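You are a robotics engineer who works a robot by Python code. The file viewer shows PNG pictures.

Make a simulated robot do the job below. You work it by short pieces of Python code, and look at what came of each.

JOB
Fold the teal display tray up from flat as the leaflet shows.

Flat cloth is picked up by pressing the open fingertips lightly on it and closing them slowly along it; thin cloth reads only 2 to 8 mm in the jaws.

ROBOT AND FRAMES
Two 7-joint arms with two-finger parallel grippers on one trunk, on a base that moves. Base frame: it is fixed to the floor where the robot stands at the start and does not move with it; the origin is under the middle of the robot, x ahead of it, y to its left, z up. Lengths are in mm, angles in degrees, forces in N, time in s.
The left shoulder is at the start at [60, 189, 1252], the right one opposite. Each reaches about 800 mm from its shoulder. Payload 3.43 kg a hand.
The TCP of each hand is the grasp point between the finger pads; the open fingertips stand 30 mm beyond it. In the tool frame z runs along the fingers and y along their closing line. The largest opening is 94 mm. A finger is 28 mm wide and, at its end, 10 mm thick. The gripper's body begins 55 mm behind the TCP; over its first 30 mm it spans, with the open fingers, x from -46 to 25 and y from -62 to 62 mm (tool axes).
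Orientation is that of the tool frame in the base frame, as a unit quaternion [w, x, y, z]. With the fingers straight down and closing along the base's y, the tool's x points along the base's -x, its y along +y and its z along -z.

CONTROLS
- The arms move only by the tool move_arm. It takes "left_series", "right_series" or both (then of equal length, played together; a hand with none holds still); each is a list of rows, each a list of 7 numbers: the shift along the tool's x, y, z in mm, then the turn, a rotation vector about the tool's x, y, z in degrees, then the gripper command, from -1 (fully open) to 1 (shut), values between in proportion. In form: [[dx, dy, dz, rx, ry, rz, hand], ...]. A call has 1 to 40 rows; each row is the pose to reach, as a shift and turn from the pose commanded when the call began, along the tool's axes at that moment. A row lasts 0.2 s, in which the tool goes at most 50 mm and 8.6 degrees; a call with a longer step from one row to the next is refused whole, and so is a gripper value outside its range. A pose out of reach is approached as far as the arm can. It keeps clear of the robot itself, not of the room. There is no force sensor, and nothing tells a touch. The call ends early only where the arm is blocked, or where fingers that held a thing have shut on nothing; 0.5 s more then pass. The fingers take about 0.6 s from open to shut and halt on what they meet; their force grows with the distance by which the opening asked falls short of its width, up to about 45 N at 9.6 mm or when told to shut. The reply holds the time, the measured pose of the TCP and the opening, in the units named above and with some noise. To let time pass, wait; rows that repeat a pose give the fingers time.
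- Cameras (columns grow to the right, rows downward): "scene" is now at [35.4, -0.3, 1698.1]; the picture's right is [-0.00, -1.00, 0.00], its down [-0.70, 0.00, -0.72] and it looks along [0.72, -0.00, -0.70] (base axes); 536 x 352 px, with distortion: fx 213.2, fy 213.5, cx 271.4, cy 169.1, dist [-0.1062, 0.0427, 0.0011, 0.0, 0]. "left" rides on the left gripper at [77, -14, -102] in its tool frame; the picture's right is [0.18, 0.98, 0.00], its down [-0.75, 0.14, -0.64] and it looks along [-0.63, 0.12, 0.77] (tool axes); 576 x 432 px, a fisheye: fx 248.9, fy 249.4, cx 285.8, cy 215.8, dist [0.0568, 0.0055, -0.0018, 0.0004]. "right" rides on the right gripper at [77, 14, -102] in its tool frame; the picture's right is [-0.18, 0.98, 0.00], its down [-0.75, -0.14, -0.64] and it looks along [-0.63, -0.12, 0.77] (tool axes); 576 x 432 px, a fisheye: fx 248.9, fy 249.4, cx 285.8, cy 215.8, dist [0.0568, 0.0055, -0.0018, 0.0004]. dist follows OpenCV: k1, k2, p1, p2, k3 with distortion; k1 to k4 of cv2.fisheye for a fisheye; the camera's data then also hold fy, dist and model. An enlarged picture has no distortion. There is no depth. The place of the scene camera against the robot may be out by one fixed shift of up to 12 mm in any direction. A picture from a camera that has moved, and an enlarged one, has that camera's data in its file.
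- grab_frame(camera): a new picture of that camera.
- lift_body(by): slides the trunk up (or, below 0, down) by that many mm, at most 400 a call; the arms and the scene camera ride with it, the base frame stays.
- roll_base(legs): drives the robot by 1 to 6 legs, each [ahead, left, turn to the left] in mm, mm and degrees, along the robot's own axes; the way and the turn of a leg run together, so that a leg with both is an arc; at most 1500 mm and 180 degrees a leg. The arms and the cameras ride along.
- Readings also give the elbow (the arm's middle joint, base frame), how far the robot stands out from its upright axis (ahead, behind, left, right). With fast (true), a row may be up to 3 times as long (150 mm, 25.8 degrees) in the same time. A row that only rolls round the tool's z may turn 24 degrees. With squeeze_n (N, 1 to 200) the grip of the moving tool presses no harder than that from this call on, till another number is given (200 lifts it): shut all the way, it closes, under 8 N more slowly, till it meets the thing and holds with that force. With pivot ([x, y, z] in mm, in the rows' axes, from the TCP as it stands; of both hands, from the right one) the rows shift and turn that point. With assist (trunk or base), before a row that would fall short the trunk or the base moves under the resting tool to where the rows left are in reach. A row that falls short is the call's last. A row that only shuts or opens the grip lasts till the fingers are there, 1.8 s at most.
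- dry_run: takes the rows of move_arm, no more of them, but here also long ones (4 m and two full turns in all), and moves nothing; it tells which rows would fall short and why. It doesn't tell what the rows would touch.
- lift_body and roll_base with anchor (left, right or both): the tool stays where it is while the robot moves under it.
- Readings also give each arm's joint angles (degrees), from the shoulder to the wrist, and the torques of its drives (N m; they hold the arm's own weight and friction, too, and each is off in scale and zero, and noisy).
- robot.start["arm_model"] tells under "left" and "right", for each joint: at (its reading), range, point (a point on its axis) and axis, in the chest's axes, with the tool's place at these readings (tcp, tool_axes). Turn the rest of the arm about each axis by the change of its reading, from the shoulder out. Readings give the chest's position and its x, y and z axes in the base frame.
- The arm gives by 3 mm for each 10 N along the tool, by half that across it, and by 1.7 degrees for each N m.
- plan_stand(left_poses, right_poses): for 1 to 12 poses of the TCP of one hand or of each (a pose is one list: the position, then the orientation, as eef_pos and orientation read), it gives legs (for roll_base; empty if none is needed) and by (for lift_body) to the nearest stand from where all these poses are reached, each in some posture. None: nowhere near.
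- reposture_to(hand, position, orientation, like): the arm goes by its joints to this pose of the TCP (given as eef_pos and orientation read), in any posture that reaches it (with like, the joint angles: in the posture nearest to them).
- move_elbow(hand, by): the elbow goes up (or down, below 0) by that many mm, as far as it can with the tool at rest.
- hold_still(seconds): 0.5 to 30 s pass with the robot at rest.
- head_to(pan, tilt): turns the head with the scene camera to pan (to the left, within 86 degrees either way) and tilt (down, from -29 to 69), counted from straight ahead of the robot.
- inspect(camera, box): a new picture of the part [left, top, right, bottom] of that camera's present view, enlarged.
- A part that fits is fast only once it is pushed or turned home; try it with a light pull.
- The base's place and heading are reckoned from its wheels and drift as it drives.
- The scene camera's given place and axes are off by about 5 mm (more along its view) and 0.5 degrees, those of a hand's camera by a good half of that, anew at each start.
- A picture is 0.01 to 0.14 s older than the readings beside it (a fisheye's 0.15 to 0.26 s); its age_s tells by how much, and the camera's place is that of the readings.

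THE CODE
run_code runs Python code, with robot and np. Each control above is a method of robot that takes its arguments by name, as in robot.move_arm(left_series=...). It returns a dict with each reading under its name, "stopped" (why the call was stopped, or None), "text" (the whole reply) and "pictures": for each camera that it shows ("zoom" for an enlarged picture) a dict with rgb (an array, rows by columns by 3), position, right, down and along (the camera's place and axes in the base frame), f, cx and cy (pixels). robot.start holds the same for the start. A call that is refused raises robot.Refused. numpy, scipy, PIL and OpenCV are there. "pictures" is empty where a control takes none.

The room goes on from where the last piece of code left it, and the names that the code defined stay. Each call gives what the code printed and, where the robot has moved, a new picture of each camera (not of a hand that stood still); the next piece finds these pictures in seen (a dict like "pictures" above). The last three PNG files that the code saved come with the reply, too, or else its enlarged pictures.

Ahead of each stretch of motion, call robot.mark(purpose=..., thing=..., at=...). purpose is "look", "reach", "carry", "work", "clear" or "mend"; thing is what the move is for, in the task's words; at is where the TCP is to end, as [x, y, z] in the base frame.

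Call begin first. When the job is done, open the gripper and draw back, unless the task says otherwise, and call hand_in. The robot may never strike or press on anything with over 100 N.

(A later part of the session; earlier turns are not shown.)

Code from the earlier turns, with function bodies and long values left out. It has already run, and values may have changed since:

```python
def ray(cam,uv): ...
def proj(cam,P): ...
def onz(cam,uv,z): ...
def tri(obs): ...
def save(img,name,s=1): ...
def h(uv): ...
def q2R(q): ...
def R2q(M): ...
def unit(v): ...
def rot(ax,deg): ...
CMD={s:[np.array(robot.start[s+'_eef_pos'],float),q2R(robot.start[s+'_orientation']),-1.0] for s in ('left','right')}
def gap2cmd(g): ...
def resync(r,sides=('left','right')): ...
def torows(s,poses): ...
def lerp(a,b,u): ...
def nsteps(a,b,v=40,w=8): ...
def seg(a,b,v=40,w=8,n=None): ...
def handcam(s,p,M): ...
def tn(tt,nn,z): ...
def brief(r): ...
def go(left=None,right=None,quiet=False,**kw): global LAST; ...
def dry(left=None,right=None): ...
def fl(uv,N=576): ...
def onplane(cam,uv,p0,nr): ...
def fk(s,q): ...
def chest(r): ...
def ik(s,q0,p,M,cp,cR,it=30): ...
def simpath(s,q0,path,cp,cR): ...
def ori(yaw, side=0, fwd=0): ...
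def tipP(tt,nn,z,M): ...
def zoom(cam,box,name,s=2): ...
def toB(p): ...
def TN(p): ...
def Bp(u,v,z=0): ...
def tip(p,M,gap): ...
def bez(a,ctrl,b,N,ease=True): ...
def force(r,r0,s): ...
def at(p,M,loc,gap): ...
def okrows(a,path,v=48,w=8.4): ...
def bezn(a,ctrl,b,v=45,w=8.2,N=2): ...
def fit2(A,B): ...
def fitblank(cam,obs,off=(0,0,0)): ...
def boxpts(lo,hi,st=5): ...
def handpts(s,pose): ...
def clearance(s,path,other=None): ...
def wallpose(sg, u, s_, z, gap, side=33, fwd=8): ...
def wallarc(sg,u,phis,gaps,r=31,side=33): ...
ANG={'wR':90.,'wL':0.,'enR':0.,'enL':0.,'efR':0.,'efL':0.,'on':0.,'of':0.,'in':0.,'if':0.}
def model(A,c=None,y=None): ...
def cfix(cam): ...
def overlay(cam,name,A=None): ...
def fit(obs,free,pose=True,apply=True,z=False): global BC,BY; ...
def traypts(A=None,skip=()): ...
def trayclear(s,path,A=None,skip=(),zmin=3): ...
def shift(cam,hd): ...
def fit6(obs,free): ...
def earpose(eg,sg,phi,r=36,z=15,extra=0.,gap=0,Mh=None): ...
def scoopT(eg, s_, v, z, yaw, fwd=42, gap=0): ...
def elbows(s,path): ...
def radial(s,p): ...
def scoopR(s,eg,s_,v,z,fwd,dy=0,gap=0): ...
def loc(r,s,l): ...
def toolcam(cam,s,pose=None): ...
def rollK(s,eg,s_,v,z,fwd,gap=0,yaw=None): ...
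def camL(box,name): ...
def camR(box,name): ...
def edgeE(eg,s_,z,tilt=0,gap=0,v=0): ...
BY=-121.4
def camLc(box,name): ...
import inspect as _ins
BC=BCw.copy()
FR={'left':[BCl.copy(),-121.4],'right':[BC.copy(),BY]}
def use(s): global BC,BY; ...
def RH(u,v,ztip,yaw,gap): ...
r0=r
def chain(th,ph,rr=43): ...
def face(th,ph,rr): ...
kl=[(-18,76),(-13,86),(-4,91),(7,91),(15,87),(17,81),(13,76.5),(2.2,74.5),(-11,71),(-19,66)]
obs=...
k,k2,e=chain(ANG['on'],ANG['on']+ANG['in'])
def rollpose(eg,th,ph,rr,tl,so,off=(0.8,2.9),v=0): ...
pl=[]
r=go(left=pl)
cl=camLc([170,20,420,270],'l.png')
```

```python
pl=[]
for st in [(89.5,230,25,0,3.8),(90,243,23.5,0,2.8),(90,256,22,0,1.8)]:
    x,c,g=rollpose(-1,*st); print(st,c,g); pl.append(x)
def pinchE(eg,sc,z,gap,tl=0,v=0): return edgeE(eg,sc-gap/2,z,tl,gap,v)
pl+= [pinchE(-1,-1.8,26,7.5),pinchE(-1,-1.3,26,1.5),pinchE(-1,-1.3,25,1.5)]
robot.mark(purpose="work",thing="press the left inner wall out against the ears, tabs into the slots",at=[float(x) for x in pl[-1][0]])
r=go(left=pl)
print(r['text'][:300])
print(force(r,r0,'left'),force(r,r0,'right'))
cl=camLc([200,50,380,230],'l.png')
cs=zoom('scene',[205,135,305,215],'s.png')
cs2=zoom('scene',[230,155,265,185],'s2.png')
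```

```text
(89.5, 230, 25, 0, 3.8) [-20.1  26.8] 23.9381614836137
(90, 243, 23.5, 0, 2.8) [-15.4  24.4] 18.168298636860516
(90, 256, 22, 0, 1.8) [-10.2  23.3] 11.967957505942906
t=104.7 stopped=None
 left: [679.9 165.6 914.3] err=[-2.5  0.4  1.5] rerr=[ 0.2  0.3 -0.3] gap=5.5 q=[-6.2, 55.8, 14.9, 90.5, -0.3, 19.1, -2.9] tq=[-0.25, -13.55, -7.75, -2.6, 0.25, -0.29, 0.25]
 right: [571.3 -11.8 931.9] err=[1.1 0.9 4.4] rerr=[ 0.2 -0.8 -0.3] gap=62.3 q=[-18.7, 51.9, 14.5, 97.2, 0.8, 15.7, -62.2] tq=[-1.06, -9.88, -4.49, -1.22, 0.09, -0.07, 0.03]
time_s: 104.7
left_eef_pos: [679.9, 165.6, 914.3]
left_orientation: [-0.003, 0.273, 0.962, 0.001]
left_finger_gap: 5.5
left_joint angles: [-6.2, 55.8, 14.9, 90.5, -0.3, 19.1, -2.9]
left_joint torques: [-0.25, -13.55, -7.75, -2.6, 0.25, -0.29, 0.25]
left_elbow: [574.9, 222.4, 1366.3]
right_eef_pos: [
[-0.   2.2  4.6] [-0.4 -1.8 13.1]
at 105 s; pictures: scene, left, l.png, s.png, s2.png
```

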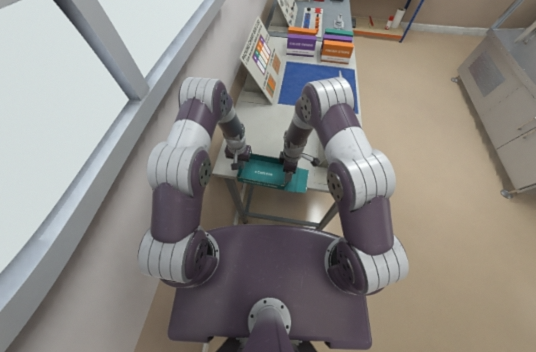

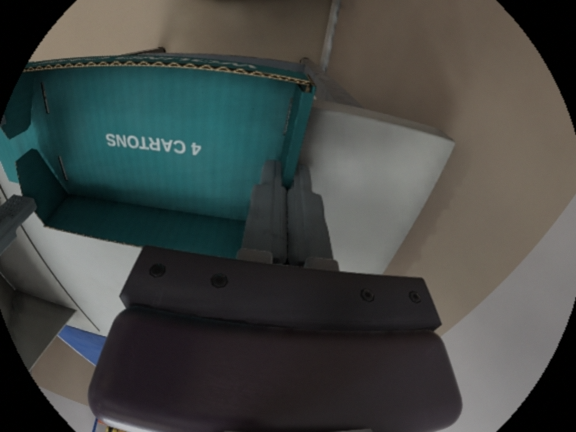

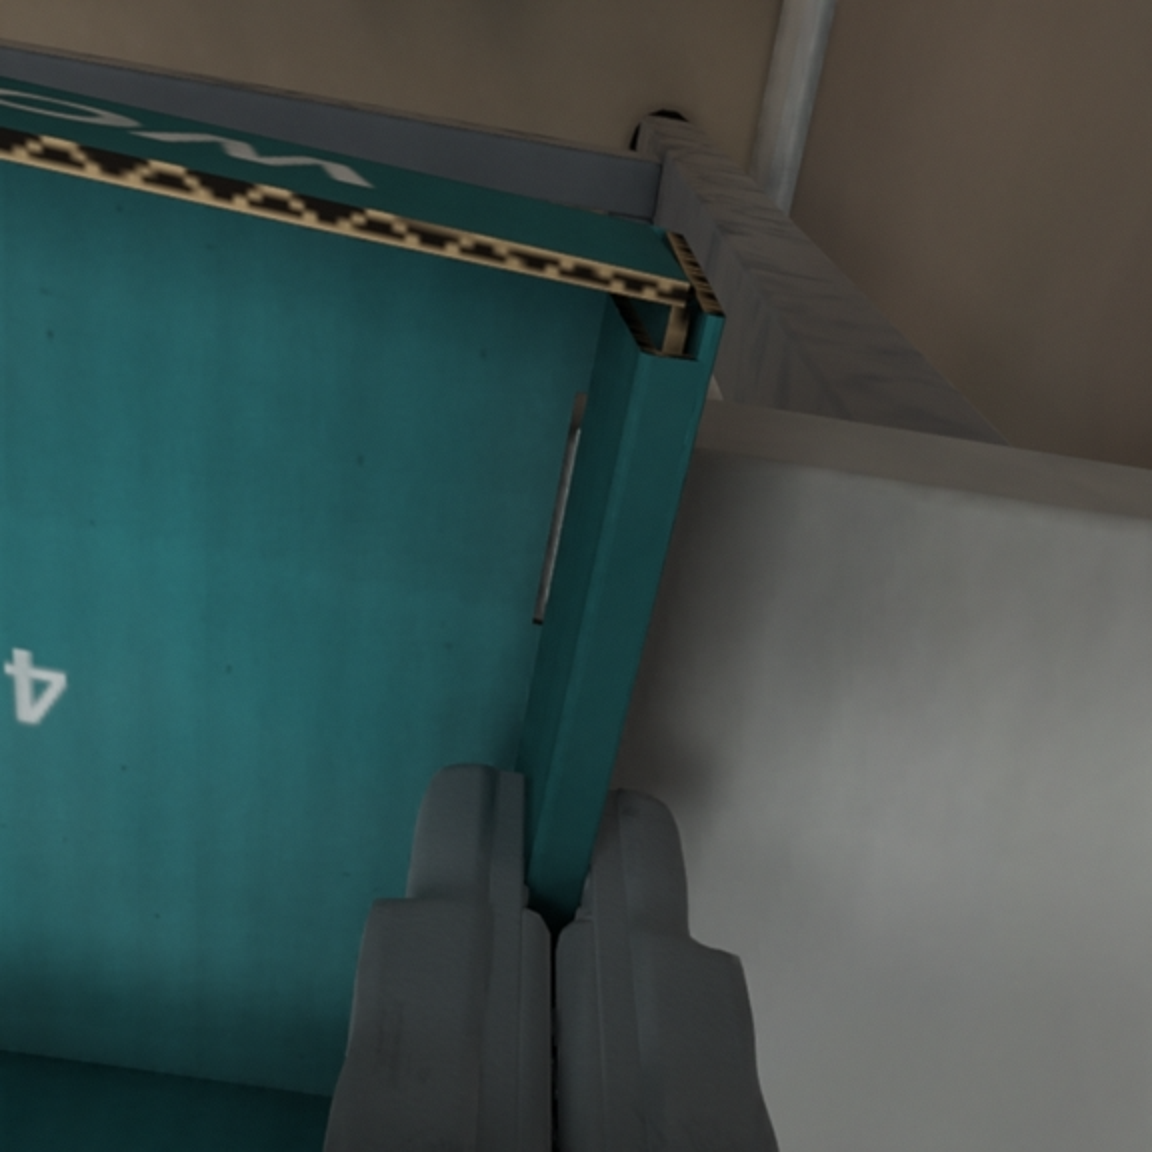

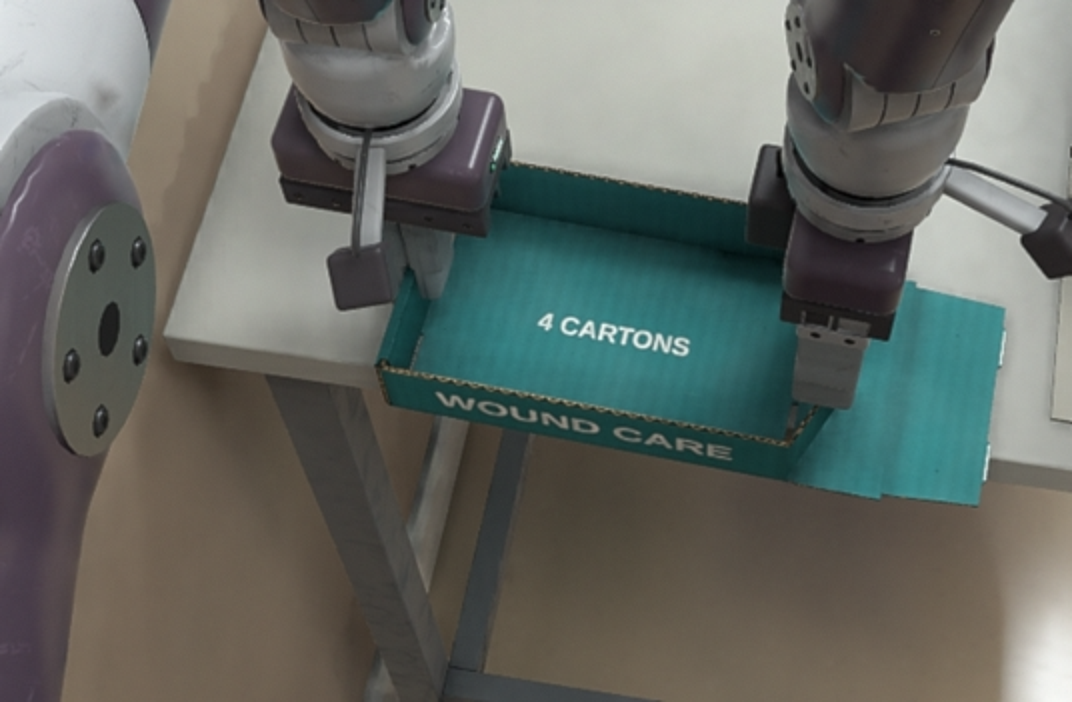

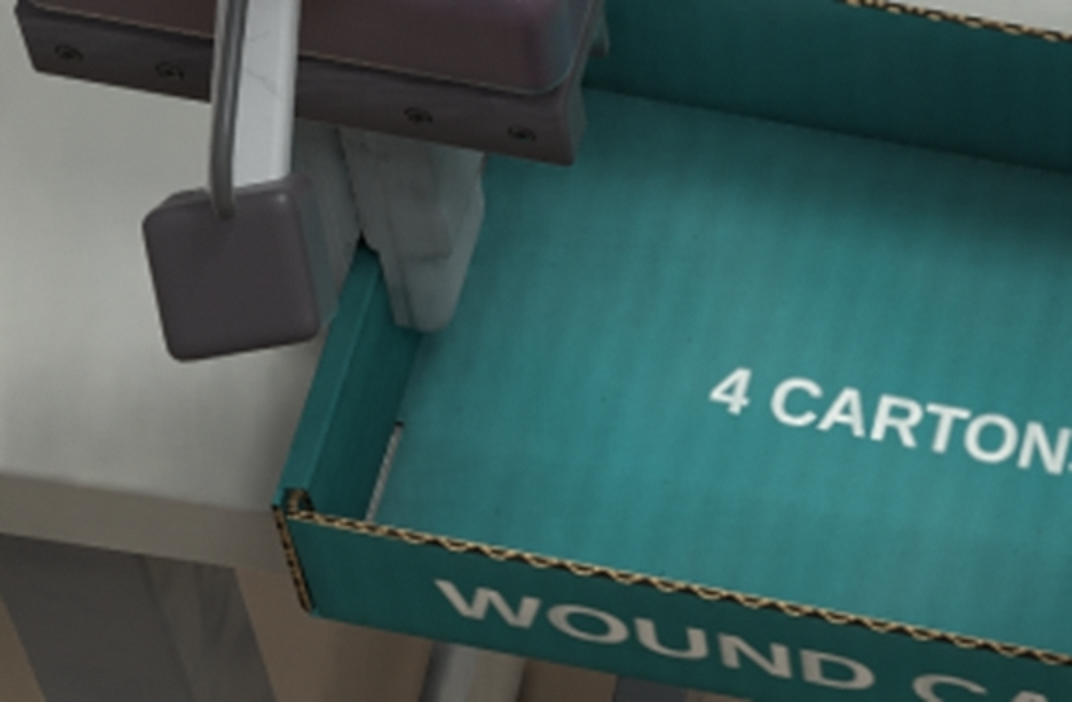

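```python
print(r['text'])
cl=camLc([265,85,325,145],'l.png')
cs2=zoom('scene',[236,168,252,182],'s2.png')
```

```text
time_s: 104.7
left_eef_pos: [679.9, 165.6, 914.3]
left_orientation: [-0.003, 0.273, 0.962, 0.001]
left_finger_gap: 5.5
left_joint angles: [-6.2, 55.8, 14.9, 90.5, -0.3, 19.1, -2.9]
left_joint torques: [-0.25, -13.55, -7.75, -2.6, 0.25, -0.29, 0.25]
left_elbow: [574.9, 222.4, 1366.3]
right_eef_pos: [571.3, -11.8, 931.9]
right_orientation: [0.007, -0.483, 0.876, -0.002]
right_finger_gap: 62.3
right_joint angles: [-18.7, 51.9, 14.5, 97.2, 0.8, 15.7, -62.2]
right_joint torques: [-1.06, -9.88, -4.49, -1.22, 0.09, -0.07, 0.03]
right_elbow: [457.5, -4.6, 1387.2]
left joints allow a turn about the tool's z of: [170.0, -170.0]
trunk travel left (down, up): [-830.0, 160.0]
robot x, y, heading: [188.5, 209.4, -22.3]
stands out: [519.0, 240.0, 266.0, 272.0]
chest position: [191.3, 208.9, 1257.2]
chest axes: [[0.9252, -0.3795, -0.0005], [0.3795, 0.9252, 0.0], [0.0005, -0.0002, 1.0]]
head pan, tilt: [2.1, 59.9]
at 105 s; pictures: l.png, s2.png
```

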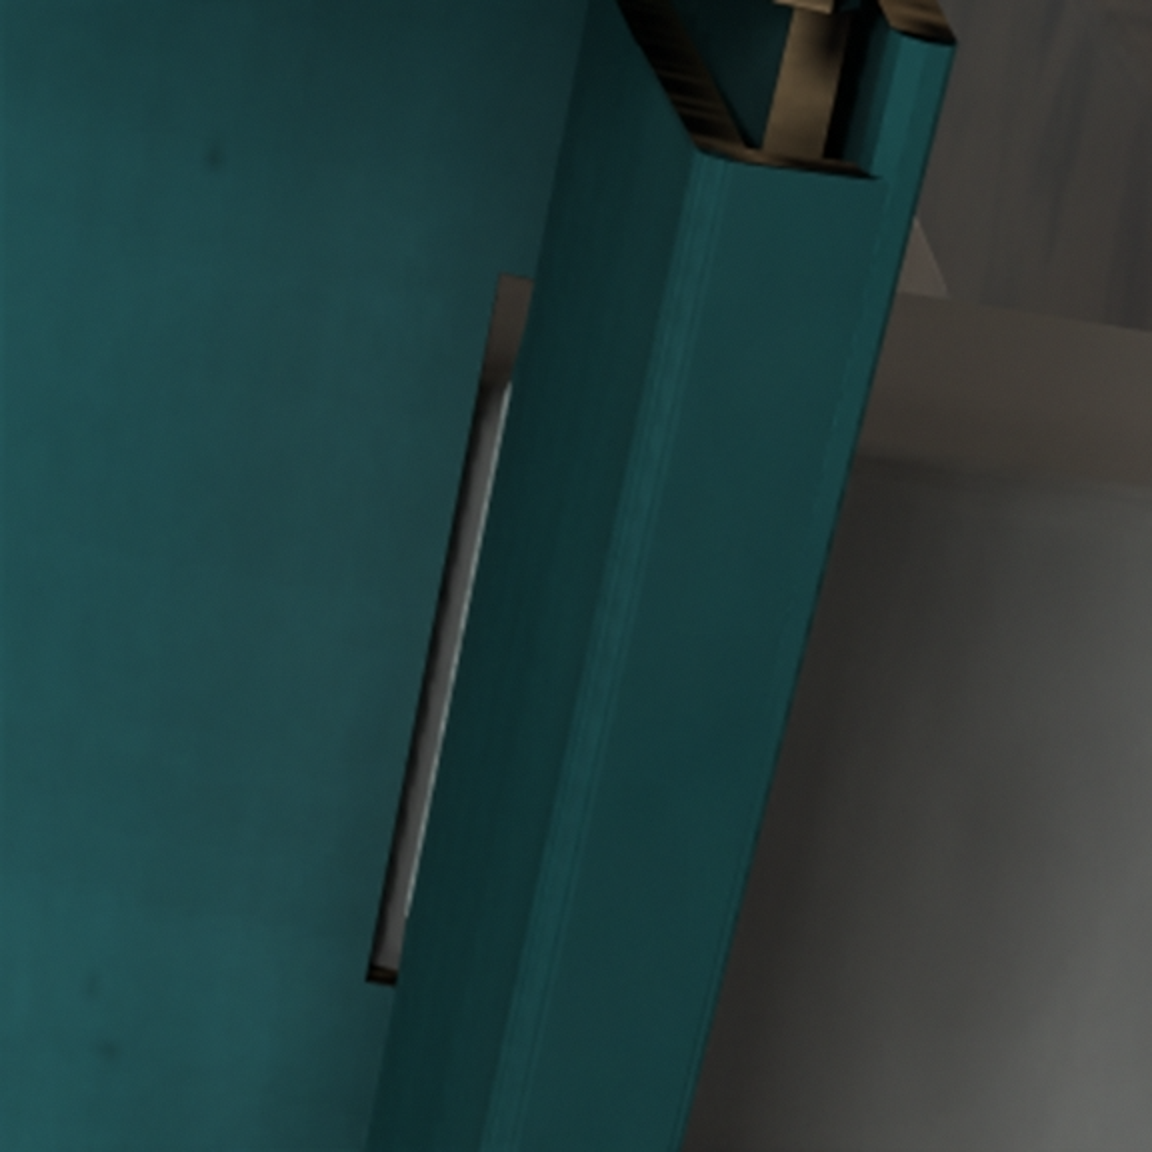

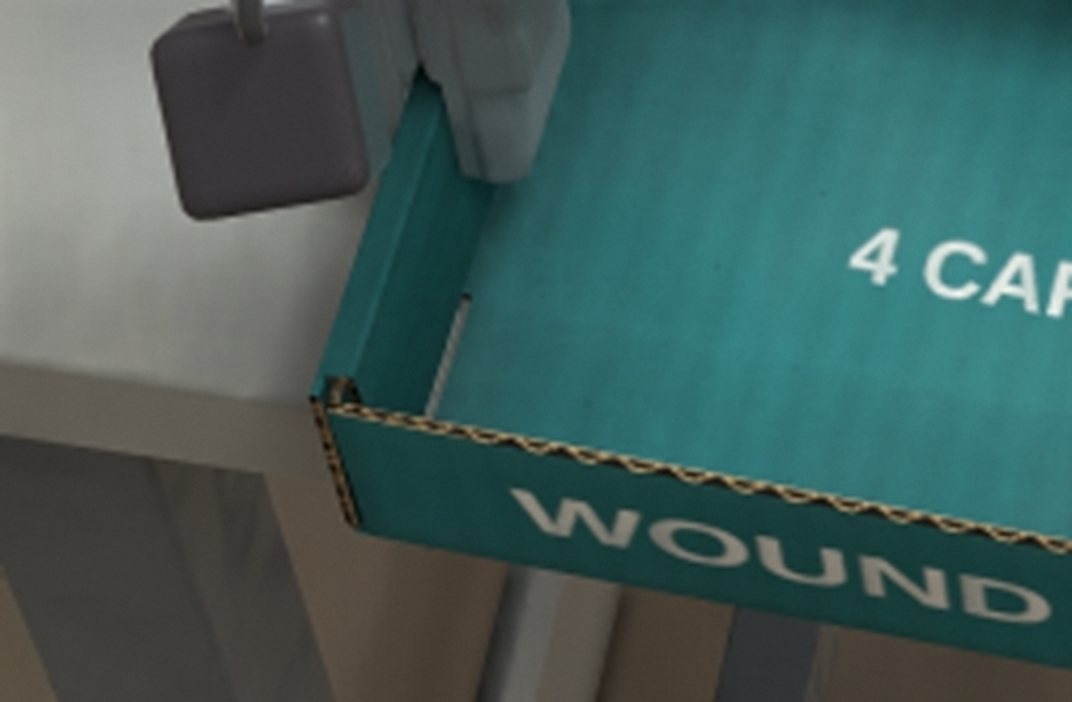

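```python
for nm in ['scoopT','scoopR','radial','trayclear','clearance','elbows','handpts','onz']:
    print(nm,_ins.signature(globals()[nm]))
import dis
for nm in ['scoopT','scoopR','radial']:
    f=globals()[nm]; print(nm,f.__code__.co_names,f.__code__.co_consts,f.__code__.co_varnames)
use('right')
ANG.update(on=90,wR=89,wL=89,enR=90,enL=90); ANG['in']=180
cr=camR([170,10,430,240],'r.png'); overlay(cr,'ro.png')
```

```text
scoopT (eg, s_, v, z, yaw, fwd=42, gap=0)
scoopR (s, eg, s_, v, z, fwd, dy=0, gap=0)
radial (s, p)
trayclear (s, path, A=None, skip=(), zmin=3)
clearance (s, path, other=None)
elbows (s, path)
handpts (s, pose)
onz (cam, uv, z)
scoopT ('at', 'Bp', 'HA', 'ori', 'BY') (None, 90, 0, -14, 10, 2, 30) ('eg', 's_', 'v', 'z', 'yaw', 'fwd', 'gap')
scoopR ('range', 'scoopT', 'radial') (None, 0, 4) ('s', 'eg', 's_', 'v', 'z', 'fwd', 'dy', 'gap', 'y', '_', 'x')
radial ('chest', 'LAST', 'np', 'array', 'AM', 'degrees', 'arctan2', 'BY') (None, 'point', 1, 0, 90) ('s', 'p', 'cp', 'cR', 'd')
at 105 s; pictures: r.png, ro.png
```

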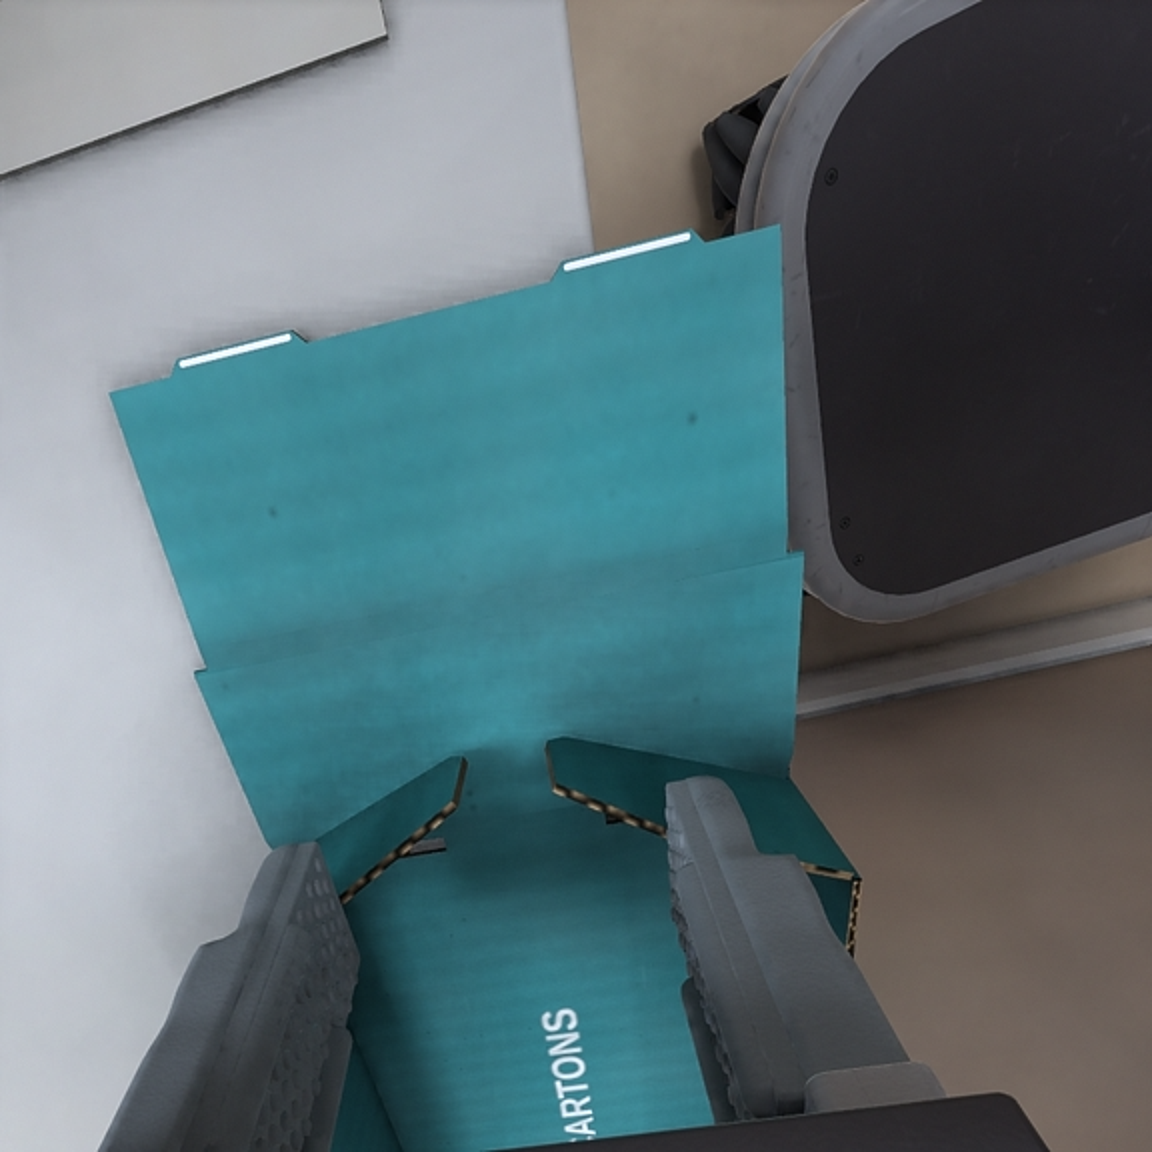

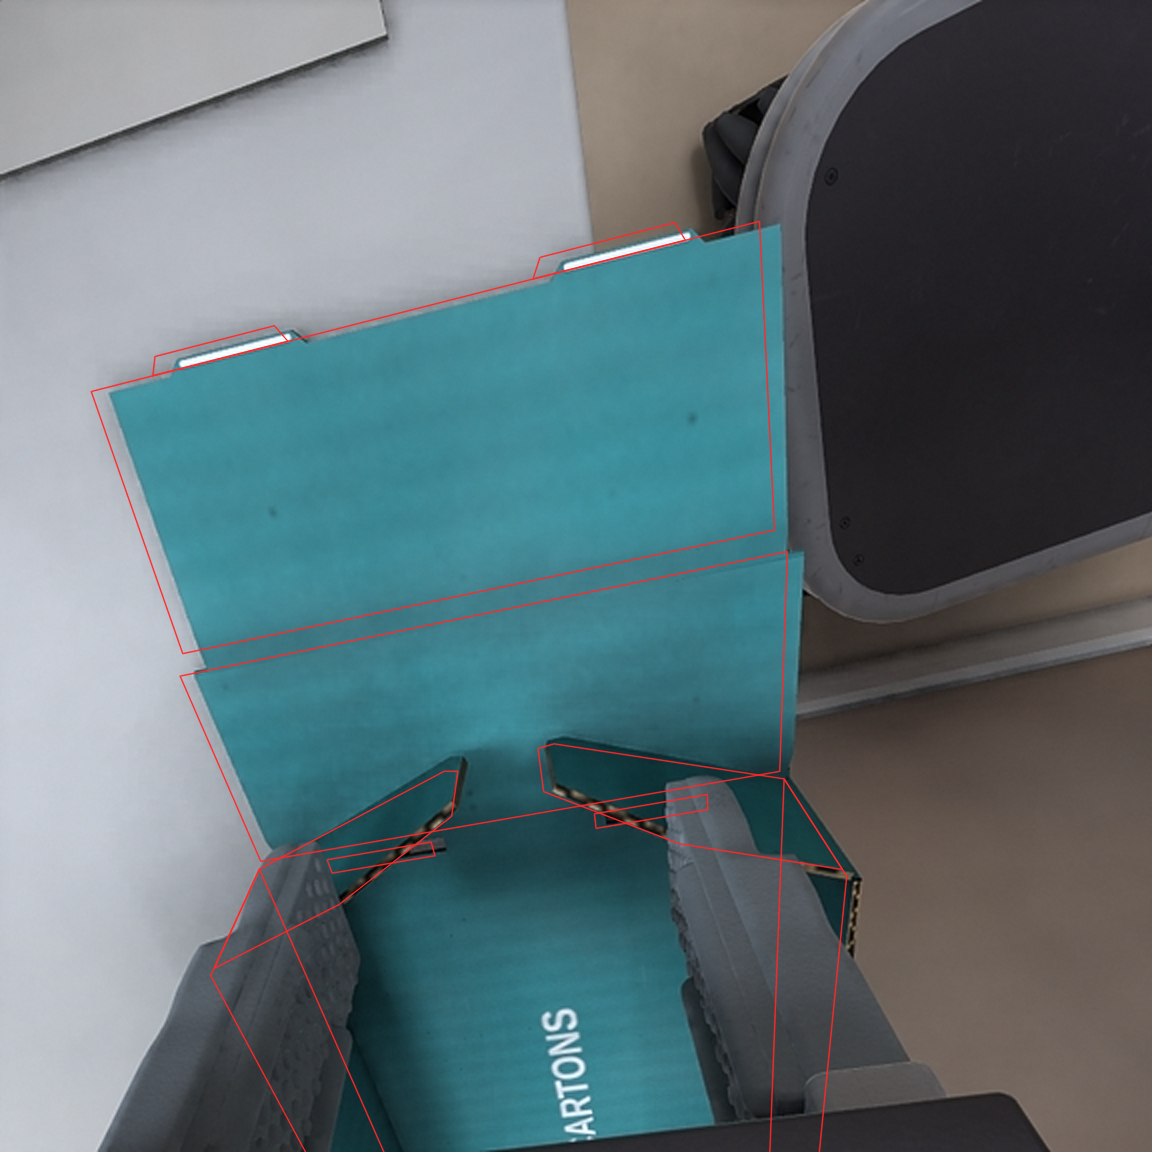

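```python
obs=[(cr,{'fRo1':(803,551),'fLo1':(195,672),'fRi2':(780,225),'fLi2':(109,393),'fRt0':(705,241),'fRt3':(551,281),'fLt3':(307,342),'fLt0':(172,377),'fLs2':(444,838),'fLs3':(445,851),'fRw':(856,877),'fRe2':(555,790),'fLe2':(457,804)})]
fit(obs,['wR','wL','efR','efL'],pose=True,apply=False,z=True)
fit(obs,['wR','wL','efR','efL'],pose=True,apply=True)
FR['right']=[BC.copy(),BY]
print('table edge',toB(onz(cr,np.array([593,245])/2,859)),toB(onz(cr,np.array([568,5])/2,859)))
x=scoopR('right',1,76,-41,-25,42); print(toB(x[0]),np.round(x[1],2),radial('right',x[0]))
from scipy.spatial.transform import Rotation as Rot
print(np.degrees(Rot.from_matrix(CMD['right'][1].T@x[1]).magnitude()))
```

```text
centre [501.4 384.8 861.1] yaw -122.14 {'wR': np.float64(90.0), 'wL': np.float64(88.4), 'efR': np.float64(70.2), 'efL': np.float64(68.8)} res [0.3 0.3 0.4 0.6 0.2 0.2 0.2 0.4 0.5 0.7 0.3 0.  0. ]
centre [501.3 384.7 862. ] yaw -122.11 {'wR': np.float64(90.4), 'wL': np.float64(88.7), 'efR': np.float64(70.0), 'efL': np.float64(68.5)} res [0.1 0.6 0.4 0.5 0.1 0.4 0.3 0.4 0.8 1.  0.1 0.1 0. ]
table edge [195.  -27.5  -3. ] [219.9 -26.8  -3. ]
[196.4 -66.1 -12.1] [[-0.7  0.2  0.7]
 [ 0.1  1.  -0.1]
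 [-0.7  0.  -0.7]] 20.381829126151167
79.98790404239729
at 105 s; pictures: none, as the robot has not moved
```

```python
from scipy.spatial.transform import Slerp
use('right')
xe=scoopR('right',1,76,-42,-24,42)
tc=toB(xe[0]+30*xe[1][:,2]); print(tc)
W=[(111,1,50),(116,-3,62),(128,-15,66),(143,-33,62),(157,-54,54),(169,-72,42),(178,-85,26),(184,-90,7),(186,-86,-13),(186,-72,-28)]
G=[63,55,38,20,6,0,0,0,0,0]
F=[0.02,0.11,0.21,0.31,0.41,0.51,0.61,0.71,0.81,0.91]
sl=Slerp([0,1],Rot.from_matrix([CMD['right'][1],xe[1]]))
pr=[]
for w,g,f in zip(W,G,F):
    M=sl(f).as_matrix(); pr.append([Bp(*w)-30*M[:,2],M,gap2cmd(g)])
pr.append(xe)
n_app=len(pr)
for k in [(76,-39,-14),(75,-38,-2),(70,-38,16),(60,-38,33),(46,-38,47),(31,-38,58),(17,-38,66),(4,-38,71)]:
    pr.append(scoopR('right',1,*k,42))
print(okrows(CMD['right'],pr))
print(dry(right=pr))
A=dict(ANG); A.update(wR=81,wL=81)
print(trayclear('right',pr[:n_app],A))
print(clearance('right',pr))
```

```text
[189.4 -48.3 -33.4]
True
right hand would fall short: row 6, 7, 8, 9, 10, 11, 12, 13, 14, 15, 16, 17, 18, 19 (row 6: joint 3, 7 at its end (1 is at the shoulder); short by 11.0 mm and 3.0 degrees; another posture of the arm reaches the last pose; with assist the robot looks for a place from which the rows are in reach)
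right tray clear [ 0.4 10.5 19.1 22.4 28.4 41.8 55.9 67.4 73.5 73.7 67.8]
None
right min clear hand/leaf/table/wall [114.3  58.7   3.9 302.4] [ 0  1 12  0] q_end [ -13.4   -1.1   95.    82.3  164.    37.4 -172. ] ikerr 60.4
[[114.3  66.5  52.1 302.4]
 [122.6  58.7  62.3 310.6]
 [139.1  70.5  65.5 326.1]
 [160.5  70.   62.5 344.4]
 [183.3  82.5  57.7 361.7]
 [204.6 103.9  58.  375.6]
 [222.  116.5  55.  382.8]
 [232.6 129.7  50.3 387.3]
 [237.5 140.3  43.8 388.1]
 [238.3 143.7  30.6 387.2]
 [231.6 129.5   7.9 390.1]
 [227.9 125.4   5.  390.1]
 [224.3 124.1   3.9 389.2]
 [218.2 120.5  15.8 385.1]
 [209.  118.2  27.4 376.8]
 [197.4 118.4  37.  365.1]
 [185.9 119.9  45.9 352.6]
 [172.8 122.4  52.7 340.8]
 [159.1 126.2  57.1 329.8]]
at 105 s; pictures: scene
```

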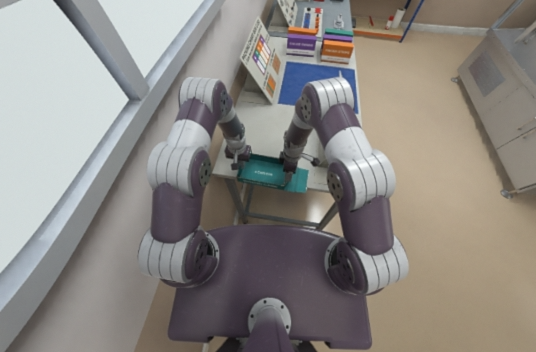

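```python
def planeM(s,ptip,fwd,yaw_abs):
    y=0
    for _ in range(5):
        M=ori(BY+90+y,0,fwd); y=radial(s,ptip-30*M[:,2])
    ya=BY+90+y
    M=ori(ya,0,fwd)
    return M@Rot.from_rotvec([0,0,-np.radians(0 if yaw_abs is None else yaw_abs-ya)]).as_matrix(),ya
M,ya=planeM('right',Bp(110,0,36),0,58); print(np.round(M-CMD['right'][1],2),ya)
FW=[0,3,7,11.5,16,20.5,25,29.5,34,38]
YA=[57,51,44,37,30,23,16,9,2,-5]
pr=[]
for w,g,f,y in zip(W,G,FW,YA):
    M,ya=planeM('right',Bp(*w),f,y); pr.append([Bp(*w)-30*M[:,2],M,gap2cmd(g)])
pr.append(scoopR('right',1,76,-45,-23,42))
n_app=len(pr)
for k in [(76,-42,-14),(75,-41,-2),(70,-40,16),(60,-39.5,33),(46,-39,47),(31,-39,58),(17,-39,66),(4,-39,71)]:
    pr.append(scoopR('right',1,*k,42))
print(okrows(CMD['right'],pr))
print(dry(right=pr))
print(trayclear('right',pr[:n_app],A))
print(clearance('right',pr)[:,1:3].T)
```

```text
[[-0.  0.  0.]
 [ 0.  0.  0.]
 [ 0.  0. -0.]] -3.292872071761611
True
every row is in reach
right tray clear [ 0.5 10.7 18.8 20.9 27.1 41.  55.5 67.1 73.2 73.7 69.6]
None
right min clear hand/leaf/table/wall [113.2  60.9   6.9 301.3] [ 0  1 12  0] q_end [-21.2  40.   43.7 117.9  -0.  -63.5   0. ] ikerr 0.2
[[ 67.5  60.9  73.5  84.7  94.6 111.2 123.2 134.8 143.4 144.3 132.1 128.2
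  126.9 121.6 119.1 119.  120.5 122.9 126.7]
 [ 52.5  62.9  66.1  63.8  59.4  58.   54.9  50.4  43.8  30.5  10.8   7.9
    6.9  17.1  28.4  37.5  46.3  53.1  57.4]]
at 105 s; pictures: scene
```

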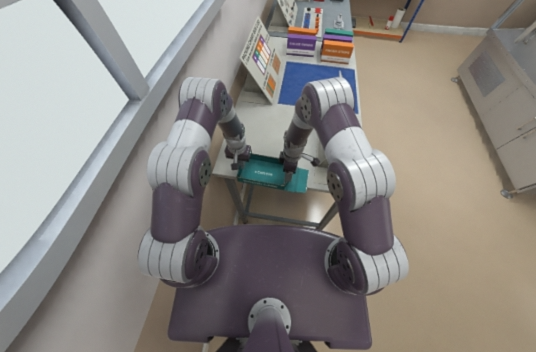

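```python
W=[(111,1,50),(116,-3,62),(127,-15,66),(141,-33,62),(154,-54,54),(165,-72,42),(173,-85,26),(178,-90,7),(181,-86,-13),(182,-72,-28)]
pr=[]
for w,g,f,y in zip(W,G,FW,YA):
    M,ya=planeM('right',Bp(*w),f,y); pr.append([Bp(*w)-30*M[:,2],M,gap2cmd(g)])
pr.append(scoopR('right',1,70,-45,-23,42))
p2=[scoopR('right',1,*k,42) for k in [(70,-42,-14),(70,-41,-2),(66,-40,15),(57,-39.5,31),(44,-39,45),(30,-39,56),(17,-39,64)]]
print(okrows(CMD['right'],pr+p2)); print(dry(right=pr+p2)); clearance('right',pr+p2)
use('left')
pl=[pinchE(-1,-1.3,23.8,0)]+[pinchE(-1,-1.3,22.8,0)]*(len(pr)-1)
use('right')
robot.mark(purpose="reach",thing="under the right end flap; left hand presses its wall's top down",at=[float(x) for x in pr[-1][0]])
r=go(left=pl,right=pr)
print(force(r,r0,'left'))
if r['stopped'] is None:
    robot.mark(purpose="work",thing="fold the right end wall up",at=[float(x) for x in p2[-1][0]])
    r=go(right=p2)
    print(force(r,r0,'left'))
cs=zoom('scene',[215,135,325,220],'s.png')
use('left'); cl=camLc([0,20,330,270],'l.png'); use('right')
```

```text
True
every row is in reach
right min clear hand/leaf/table/wall [113.2  60.9   6.4 301.3] [ 0  1 12  0] q_end [-19.4  41.3  44.9 117.3  -0.  -65.4   0. ] ikerr 0.2
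t=107.9 stopped=None
 left: [680.9 165.  916.5] err=[-1.5 -0.2  5.9] rerr=[0.2 0.2 0.1] gap=5.5 q=[-6.2, 55.0, 17.4, 88.3, -0.4, 19.4, -2.4] tq=[-0.57, -11.65, -6.56, -2.04, 0.18, -0.31, 0.05]
 right: [466.3 -41.8 849.5] err=[ 0.3  0.4 -2.4] rerr=[ 0.  -0.  -0.1] gap=0.1 q=[-12.5, 63.0, 46.2, 104.4, 0.5, -75.8, 0.4] tq=[-0.17, -11.5, -3.6, 1.31, -0.03, -0.65, 0.0]
[-0.3  1.8  9.2]
t=109.7 stopped=None
 left: [681.8 165.2 915.6] err=[-0.6  0.   5. ] rerr=[0.1 0.3 0.3] gap=5.5 q=[-6.1, 55.1, 17.4, 88.2, 0.0, 19.5, -2.7] tq=[-0.85, -11.69, -5.68, -0.98, -0.18, 0.01, -0.02]
 right: [501.7  -4.7 937.5] err=[ 1.6 -0.  -1.4] rerr=[-0.2 -0.1 -0.1] gap=0.1 q=[-20.1, 44.2, 41.7, 118.9, 0.8, -67.1, 0.2] tq=[0.23, -11.81, -5.14, 0.22, -0.35, -0.94, 0.01]
[-0.6 -2.   9.4]
at 110 s; pictures: scene, right, s.png, l.png
```

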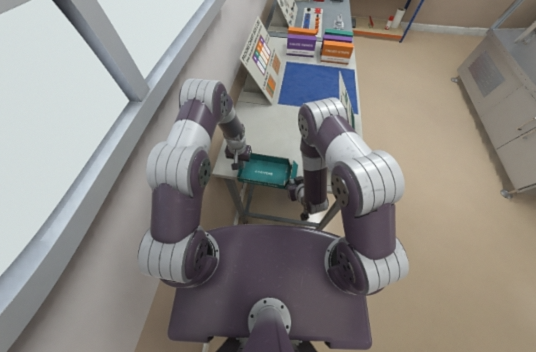

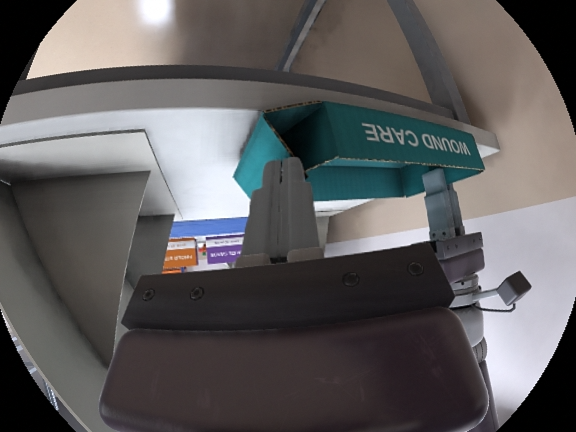

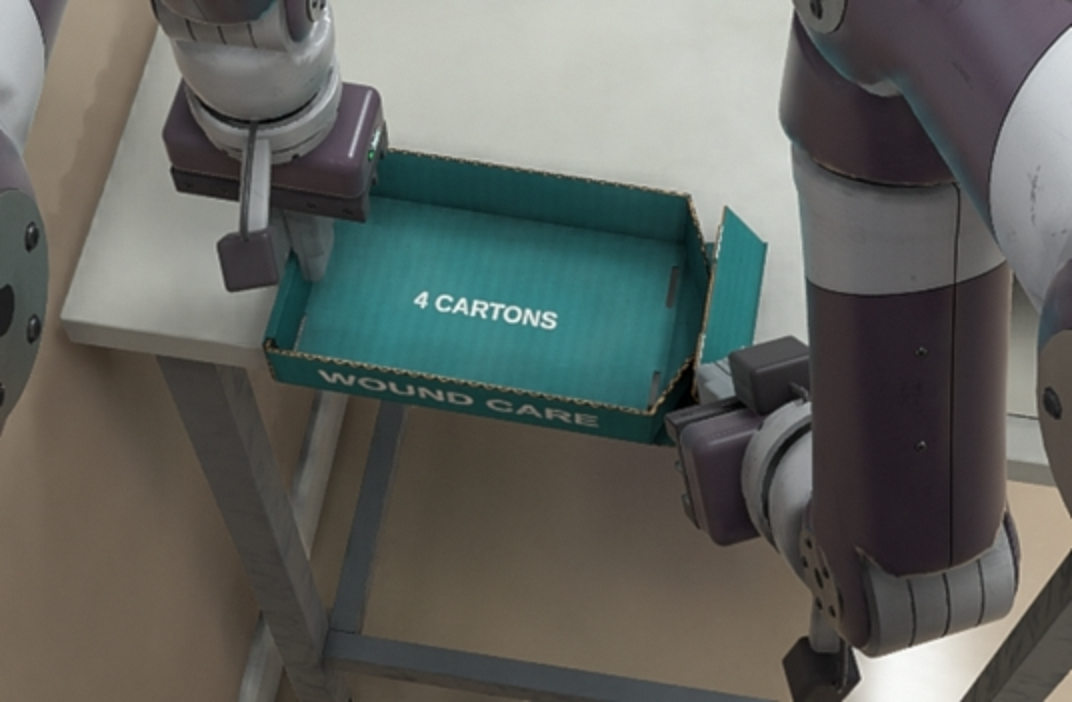

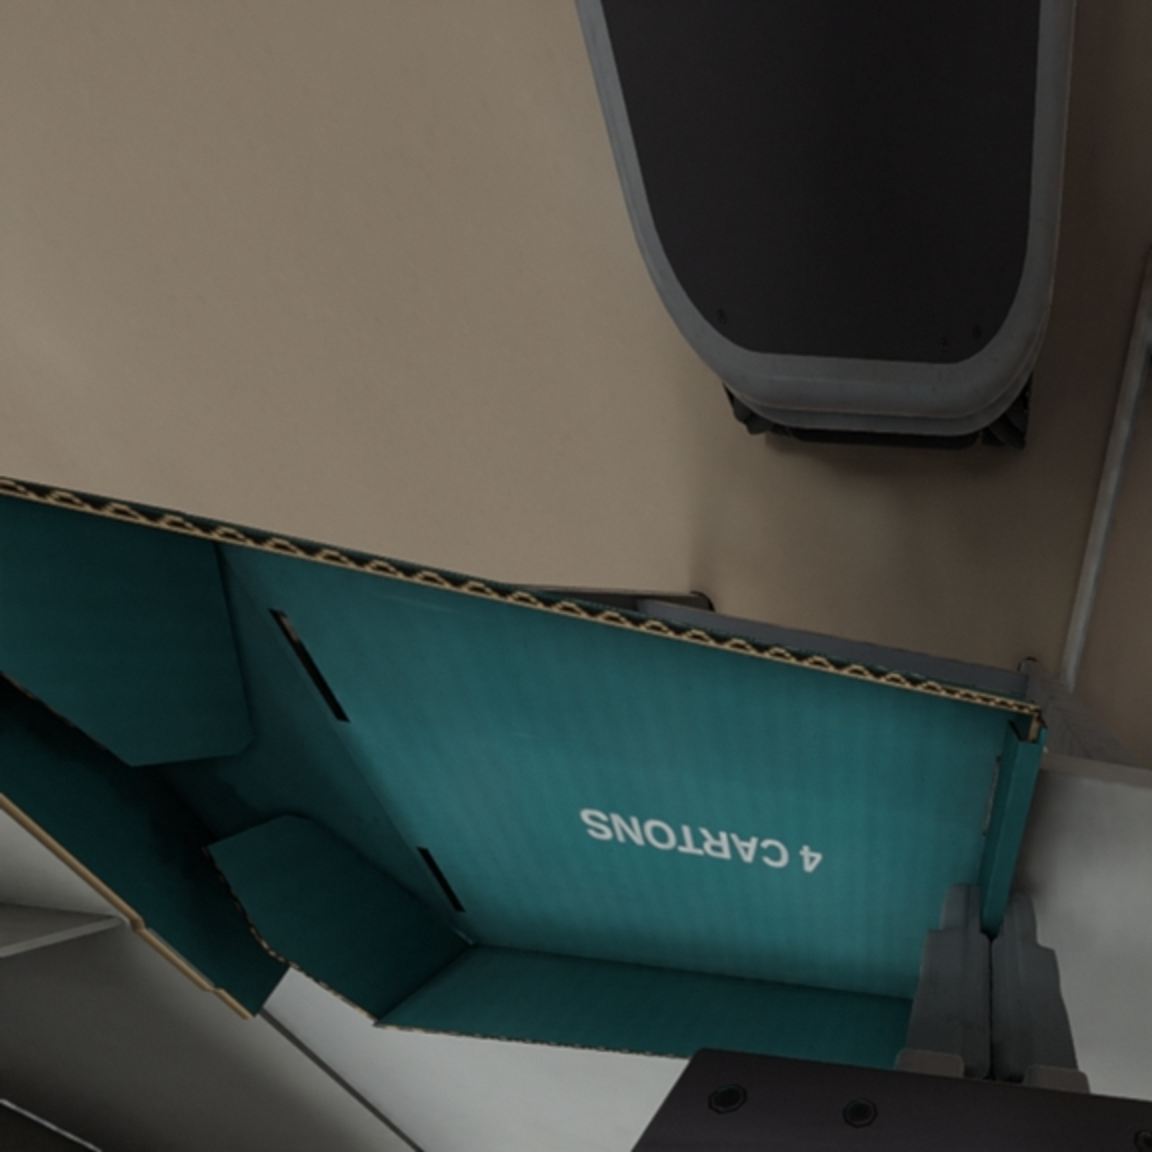

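```python
cr=camR([215,70,365,220],'r.png')
cr2=camR([220,40,520,260],'r2.png')
cs2=zoom('scene',[270,150,310,195],'s2.png')
```

```text
at 110 s; pictures: r.png, r2.png, s2.png
```

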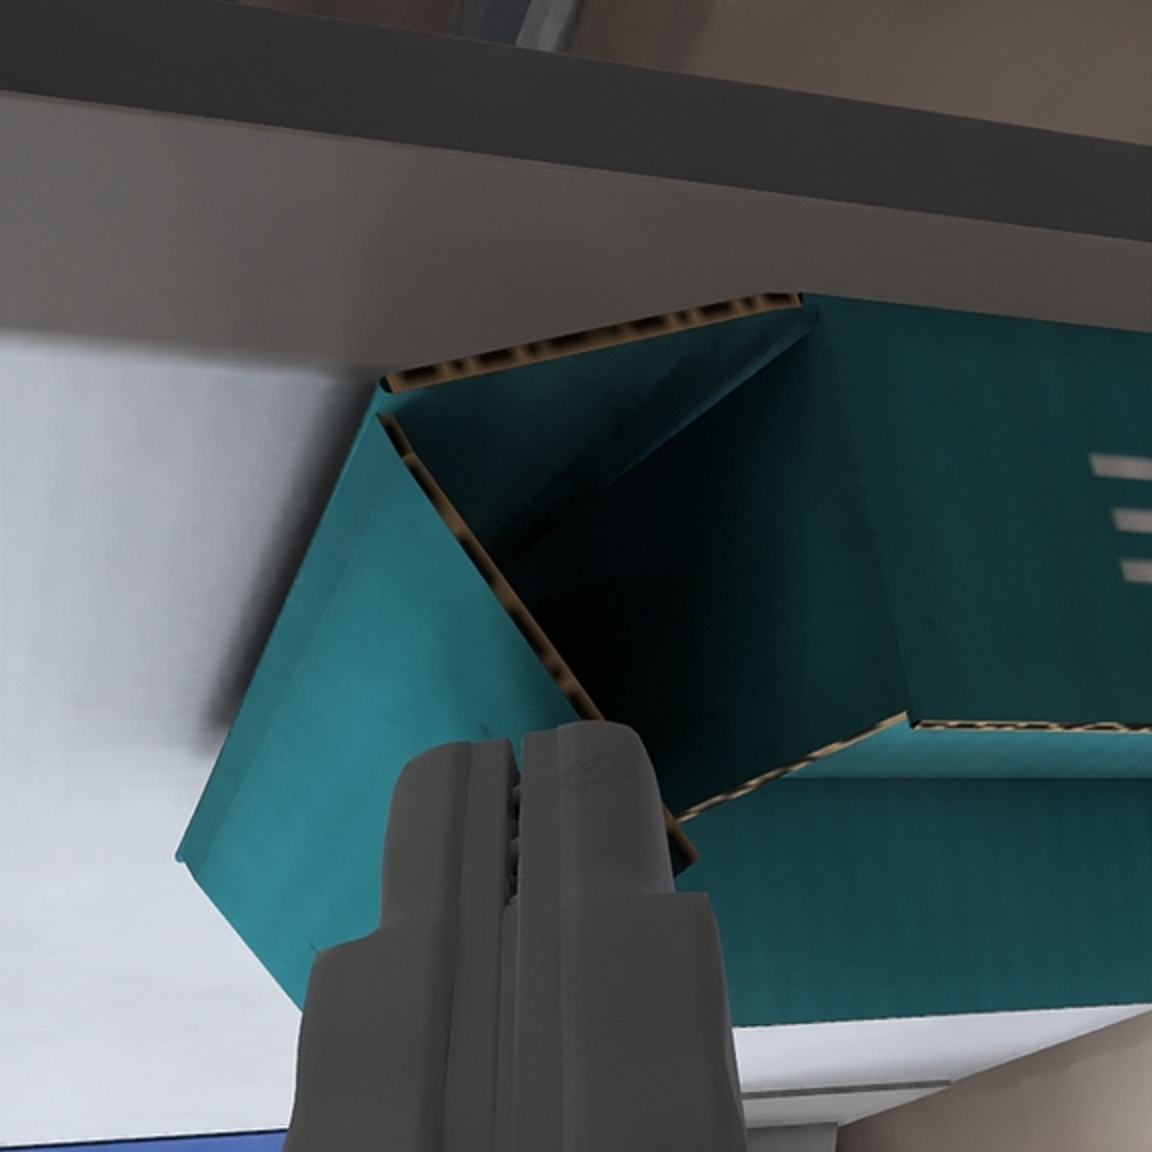

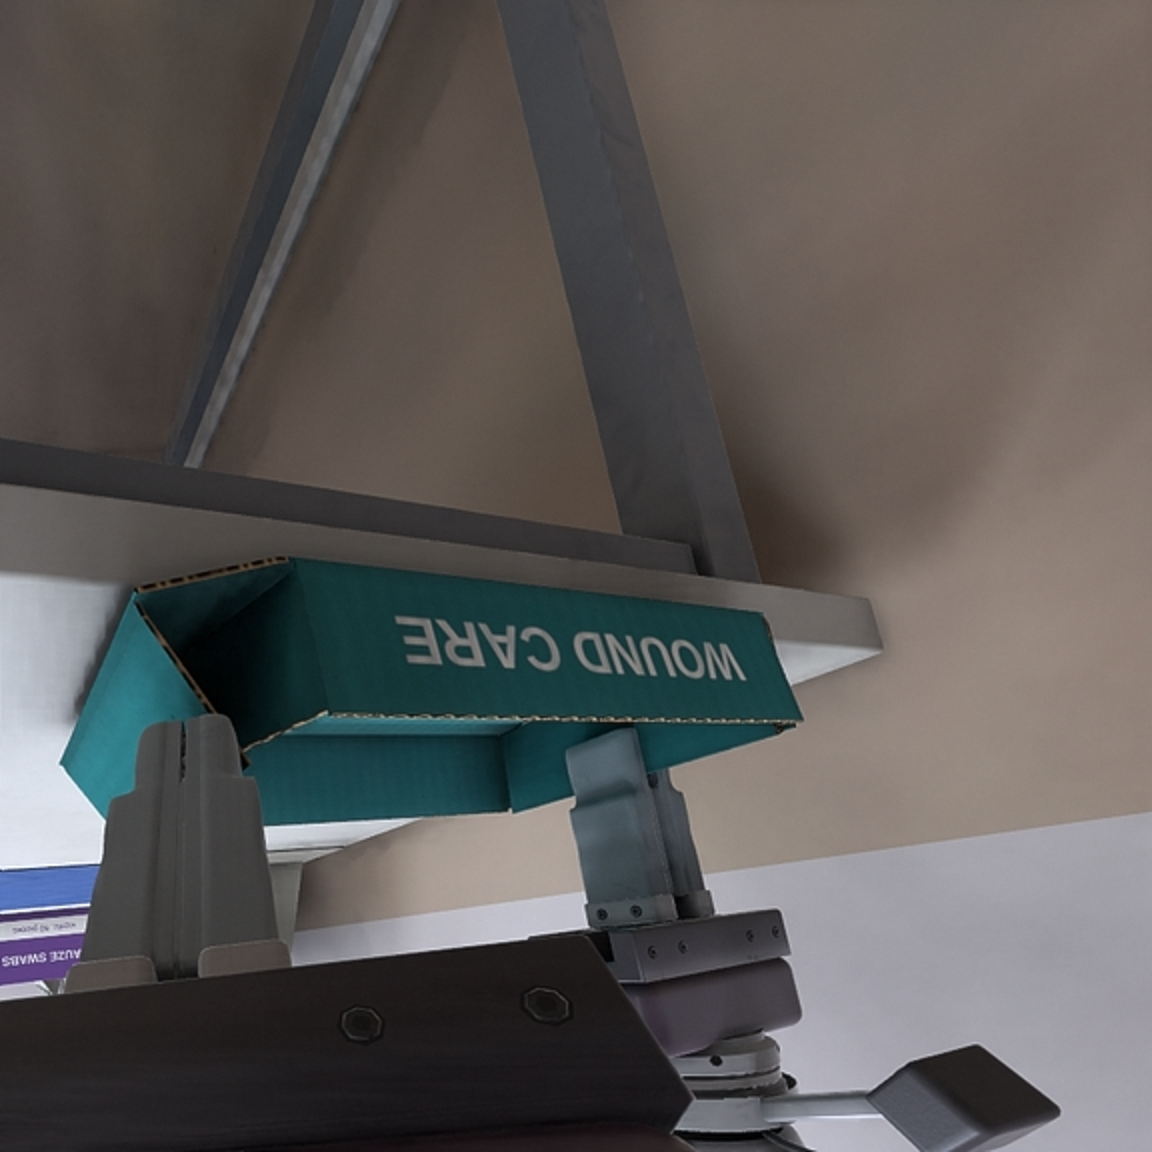

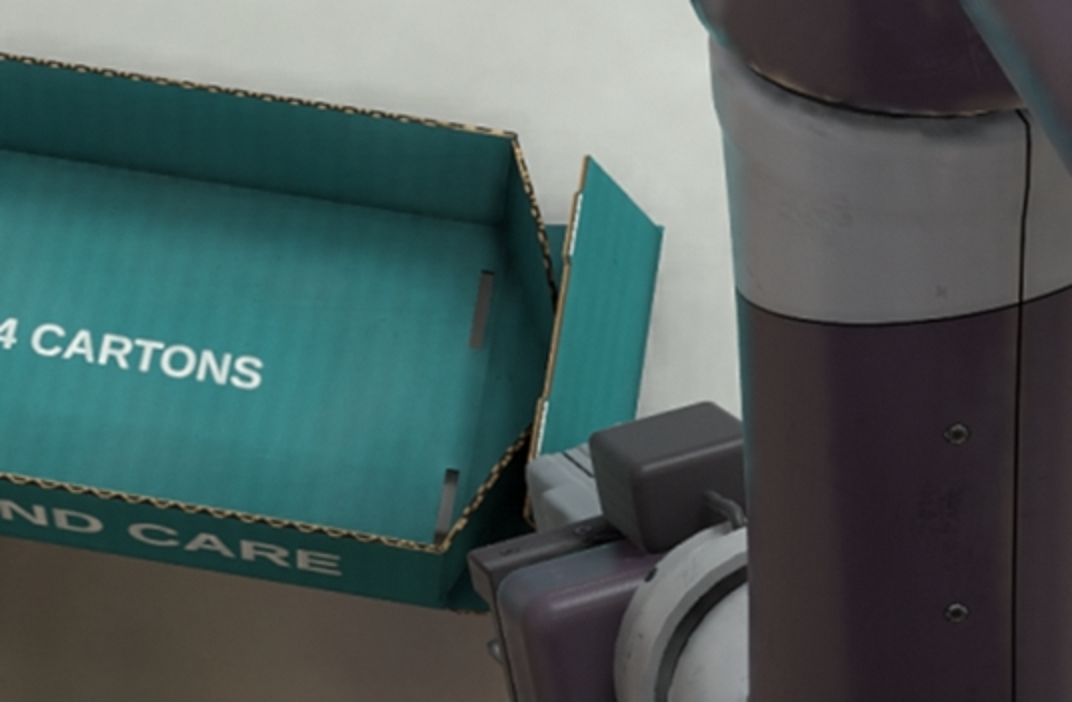

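```python
use('right')
ANG.update(of=20,wR=83,wL=83); ANG['if']=95
obs=[(cr,{'fRo0':(800,300),'fRo1':(386,384),'fRi2':(694,862),'fLo1':(179,856),'fRw':(912,727),'fRe0':(905,715)}),
     (cr2,{'nRw':(797,721),'nRo0':(764,614),'nLw':(511,811)})]
fit(obs,['wR','wL','of','if'],pose=True,apply=False,z=True)
obs2=[(cs2,{'fLw':(514,133),'fRw':(440,549),'fLo1':(662,226),'fLi2':(587,156),'fLs1':(494,271),'fLs2':(483,349),'fLs3':(470,348),'fLs4':(481,270),'fRs2':(459,470),'fRs3':(446,469)}),(cs,{'nRw':(272,349),'fRw':(652,413),'fLw':(689,194)})]
fit(obs2,['wR','wL','of','if'],pose=True,apply=False)
use('left')
obs3=[(cl,{'fRs1':(269,610),'fRs2':(337,721),'fRs3':(350,721),'fRs4':(283,612),'fLs2':(417,847),'fLs3':(428,848),'fLs1':(457,911),'fLs4':(467,911),'fRe2':(135,766),'fRe3':(240,755),'fRe4':(250,740),'fLe2':(207,848),'fLe3':(285,817),'fLe4':(310,821),'fLw':(376,1023),'fLi2':(252,1017),'nRw':(1036,708),'fL':(475,946)})]
fit(obs3,['wR','wL','efR','efL','of','if'],pose=True,apply=False,z=True)
use('right')
cr3=camR([255,95,335,175],'r3.png')
from PIL import Image
im=np.array(Image.open('r3.png')).astype(float)/255
Image.fromarray((np.clip(im*2.5,0,1)**0.6*255).astype(np.uint8)).save('r3.png')
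```

```text
centre [506.4 385.2 863.1] yaw -120.87 {'wR': np.float64(88.7), 'wL': np.float64(88.5), 'of': np.float64(17.9), 'if': np.float64(108.2)} res [1.  0.5 1.7 1.4 1.3 2.2 1.  1.  1.3]
centre [508.2 384.7 862. ] yaw -120.7 {'wR': np.float64(87.0), 'wL': np.float64(84.1), 'of': np.float64(17.5), 'if': np.float64(108.5)} res [0.8 1.5 0.2 0.2 0.2 0.6 0.7 0.1 0.4 0.4 2.9 0.6 0.9]
centre [508.1 384.4 855.4] yaw -121.95 {'wR': np.float64(81.0), 'wL': np.float64(85.8), 'efR': np.float64(72.6), 'efL': np.float64(64.2), 'of': np.float64(20.8), 'if': np.float64(107.9)} res [0.2 0.  0.7 0.3 0.6 0.2 0.8 0.5 1.2 0.4 1.2 0.5 0.5 1.2 0.5 0.  0.4 0.1]
at 110 s; pictures: r3.png
```

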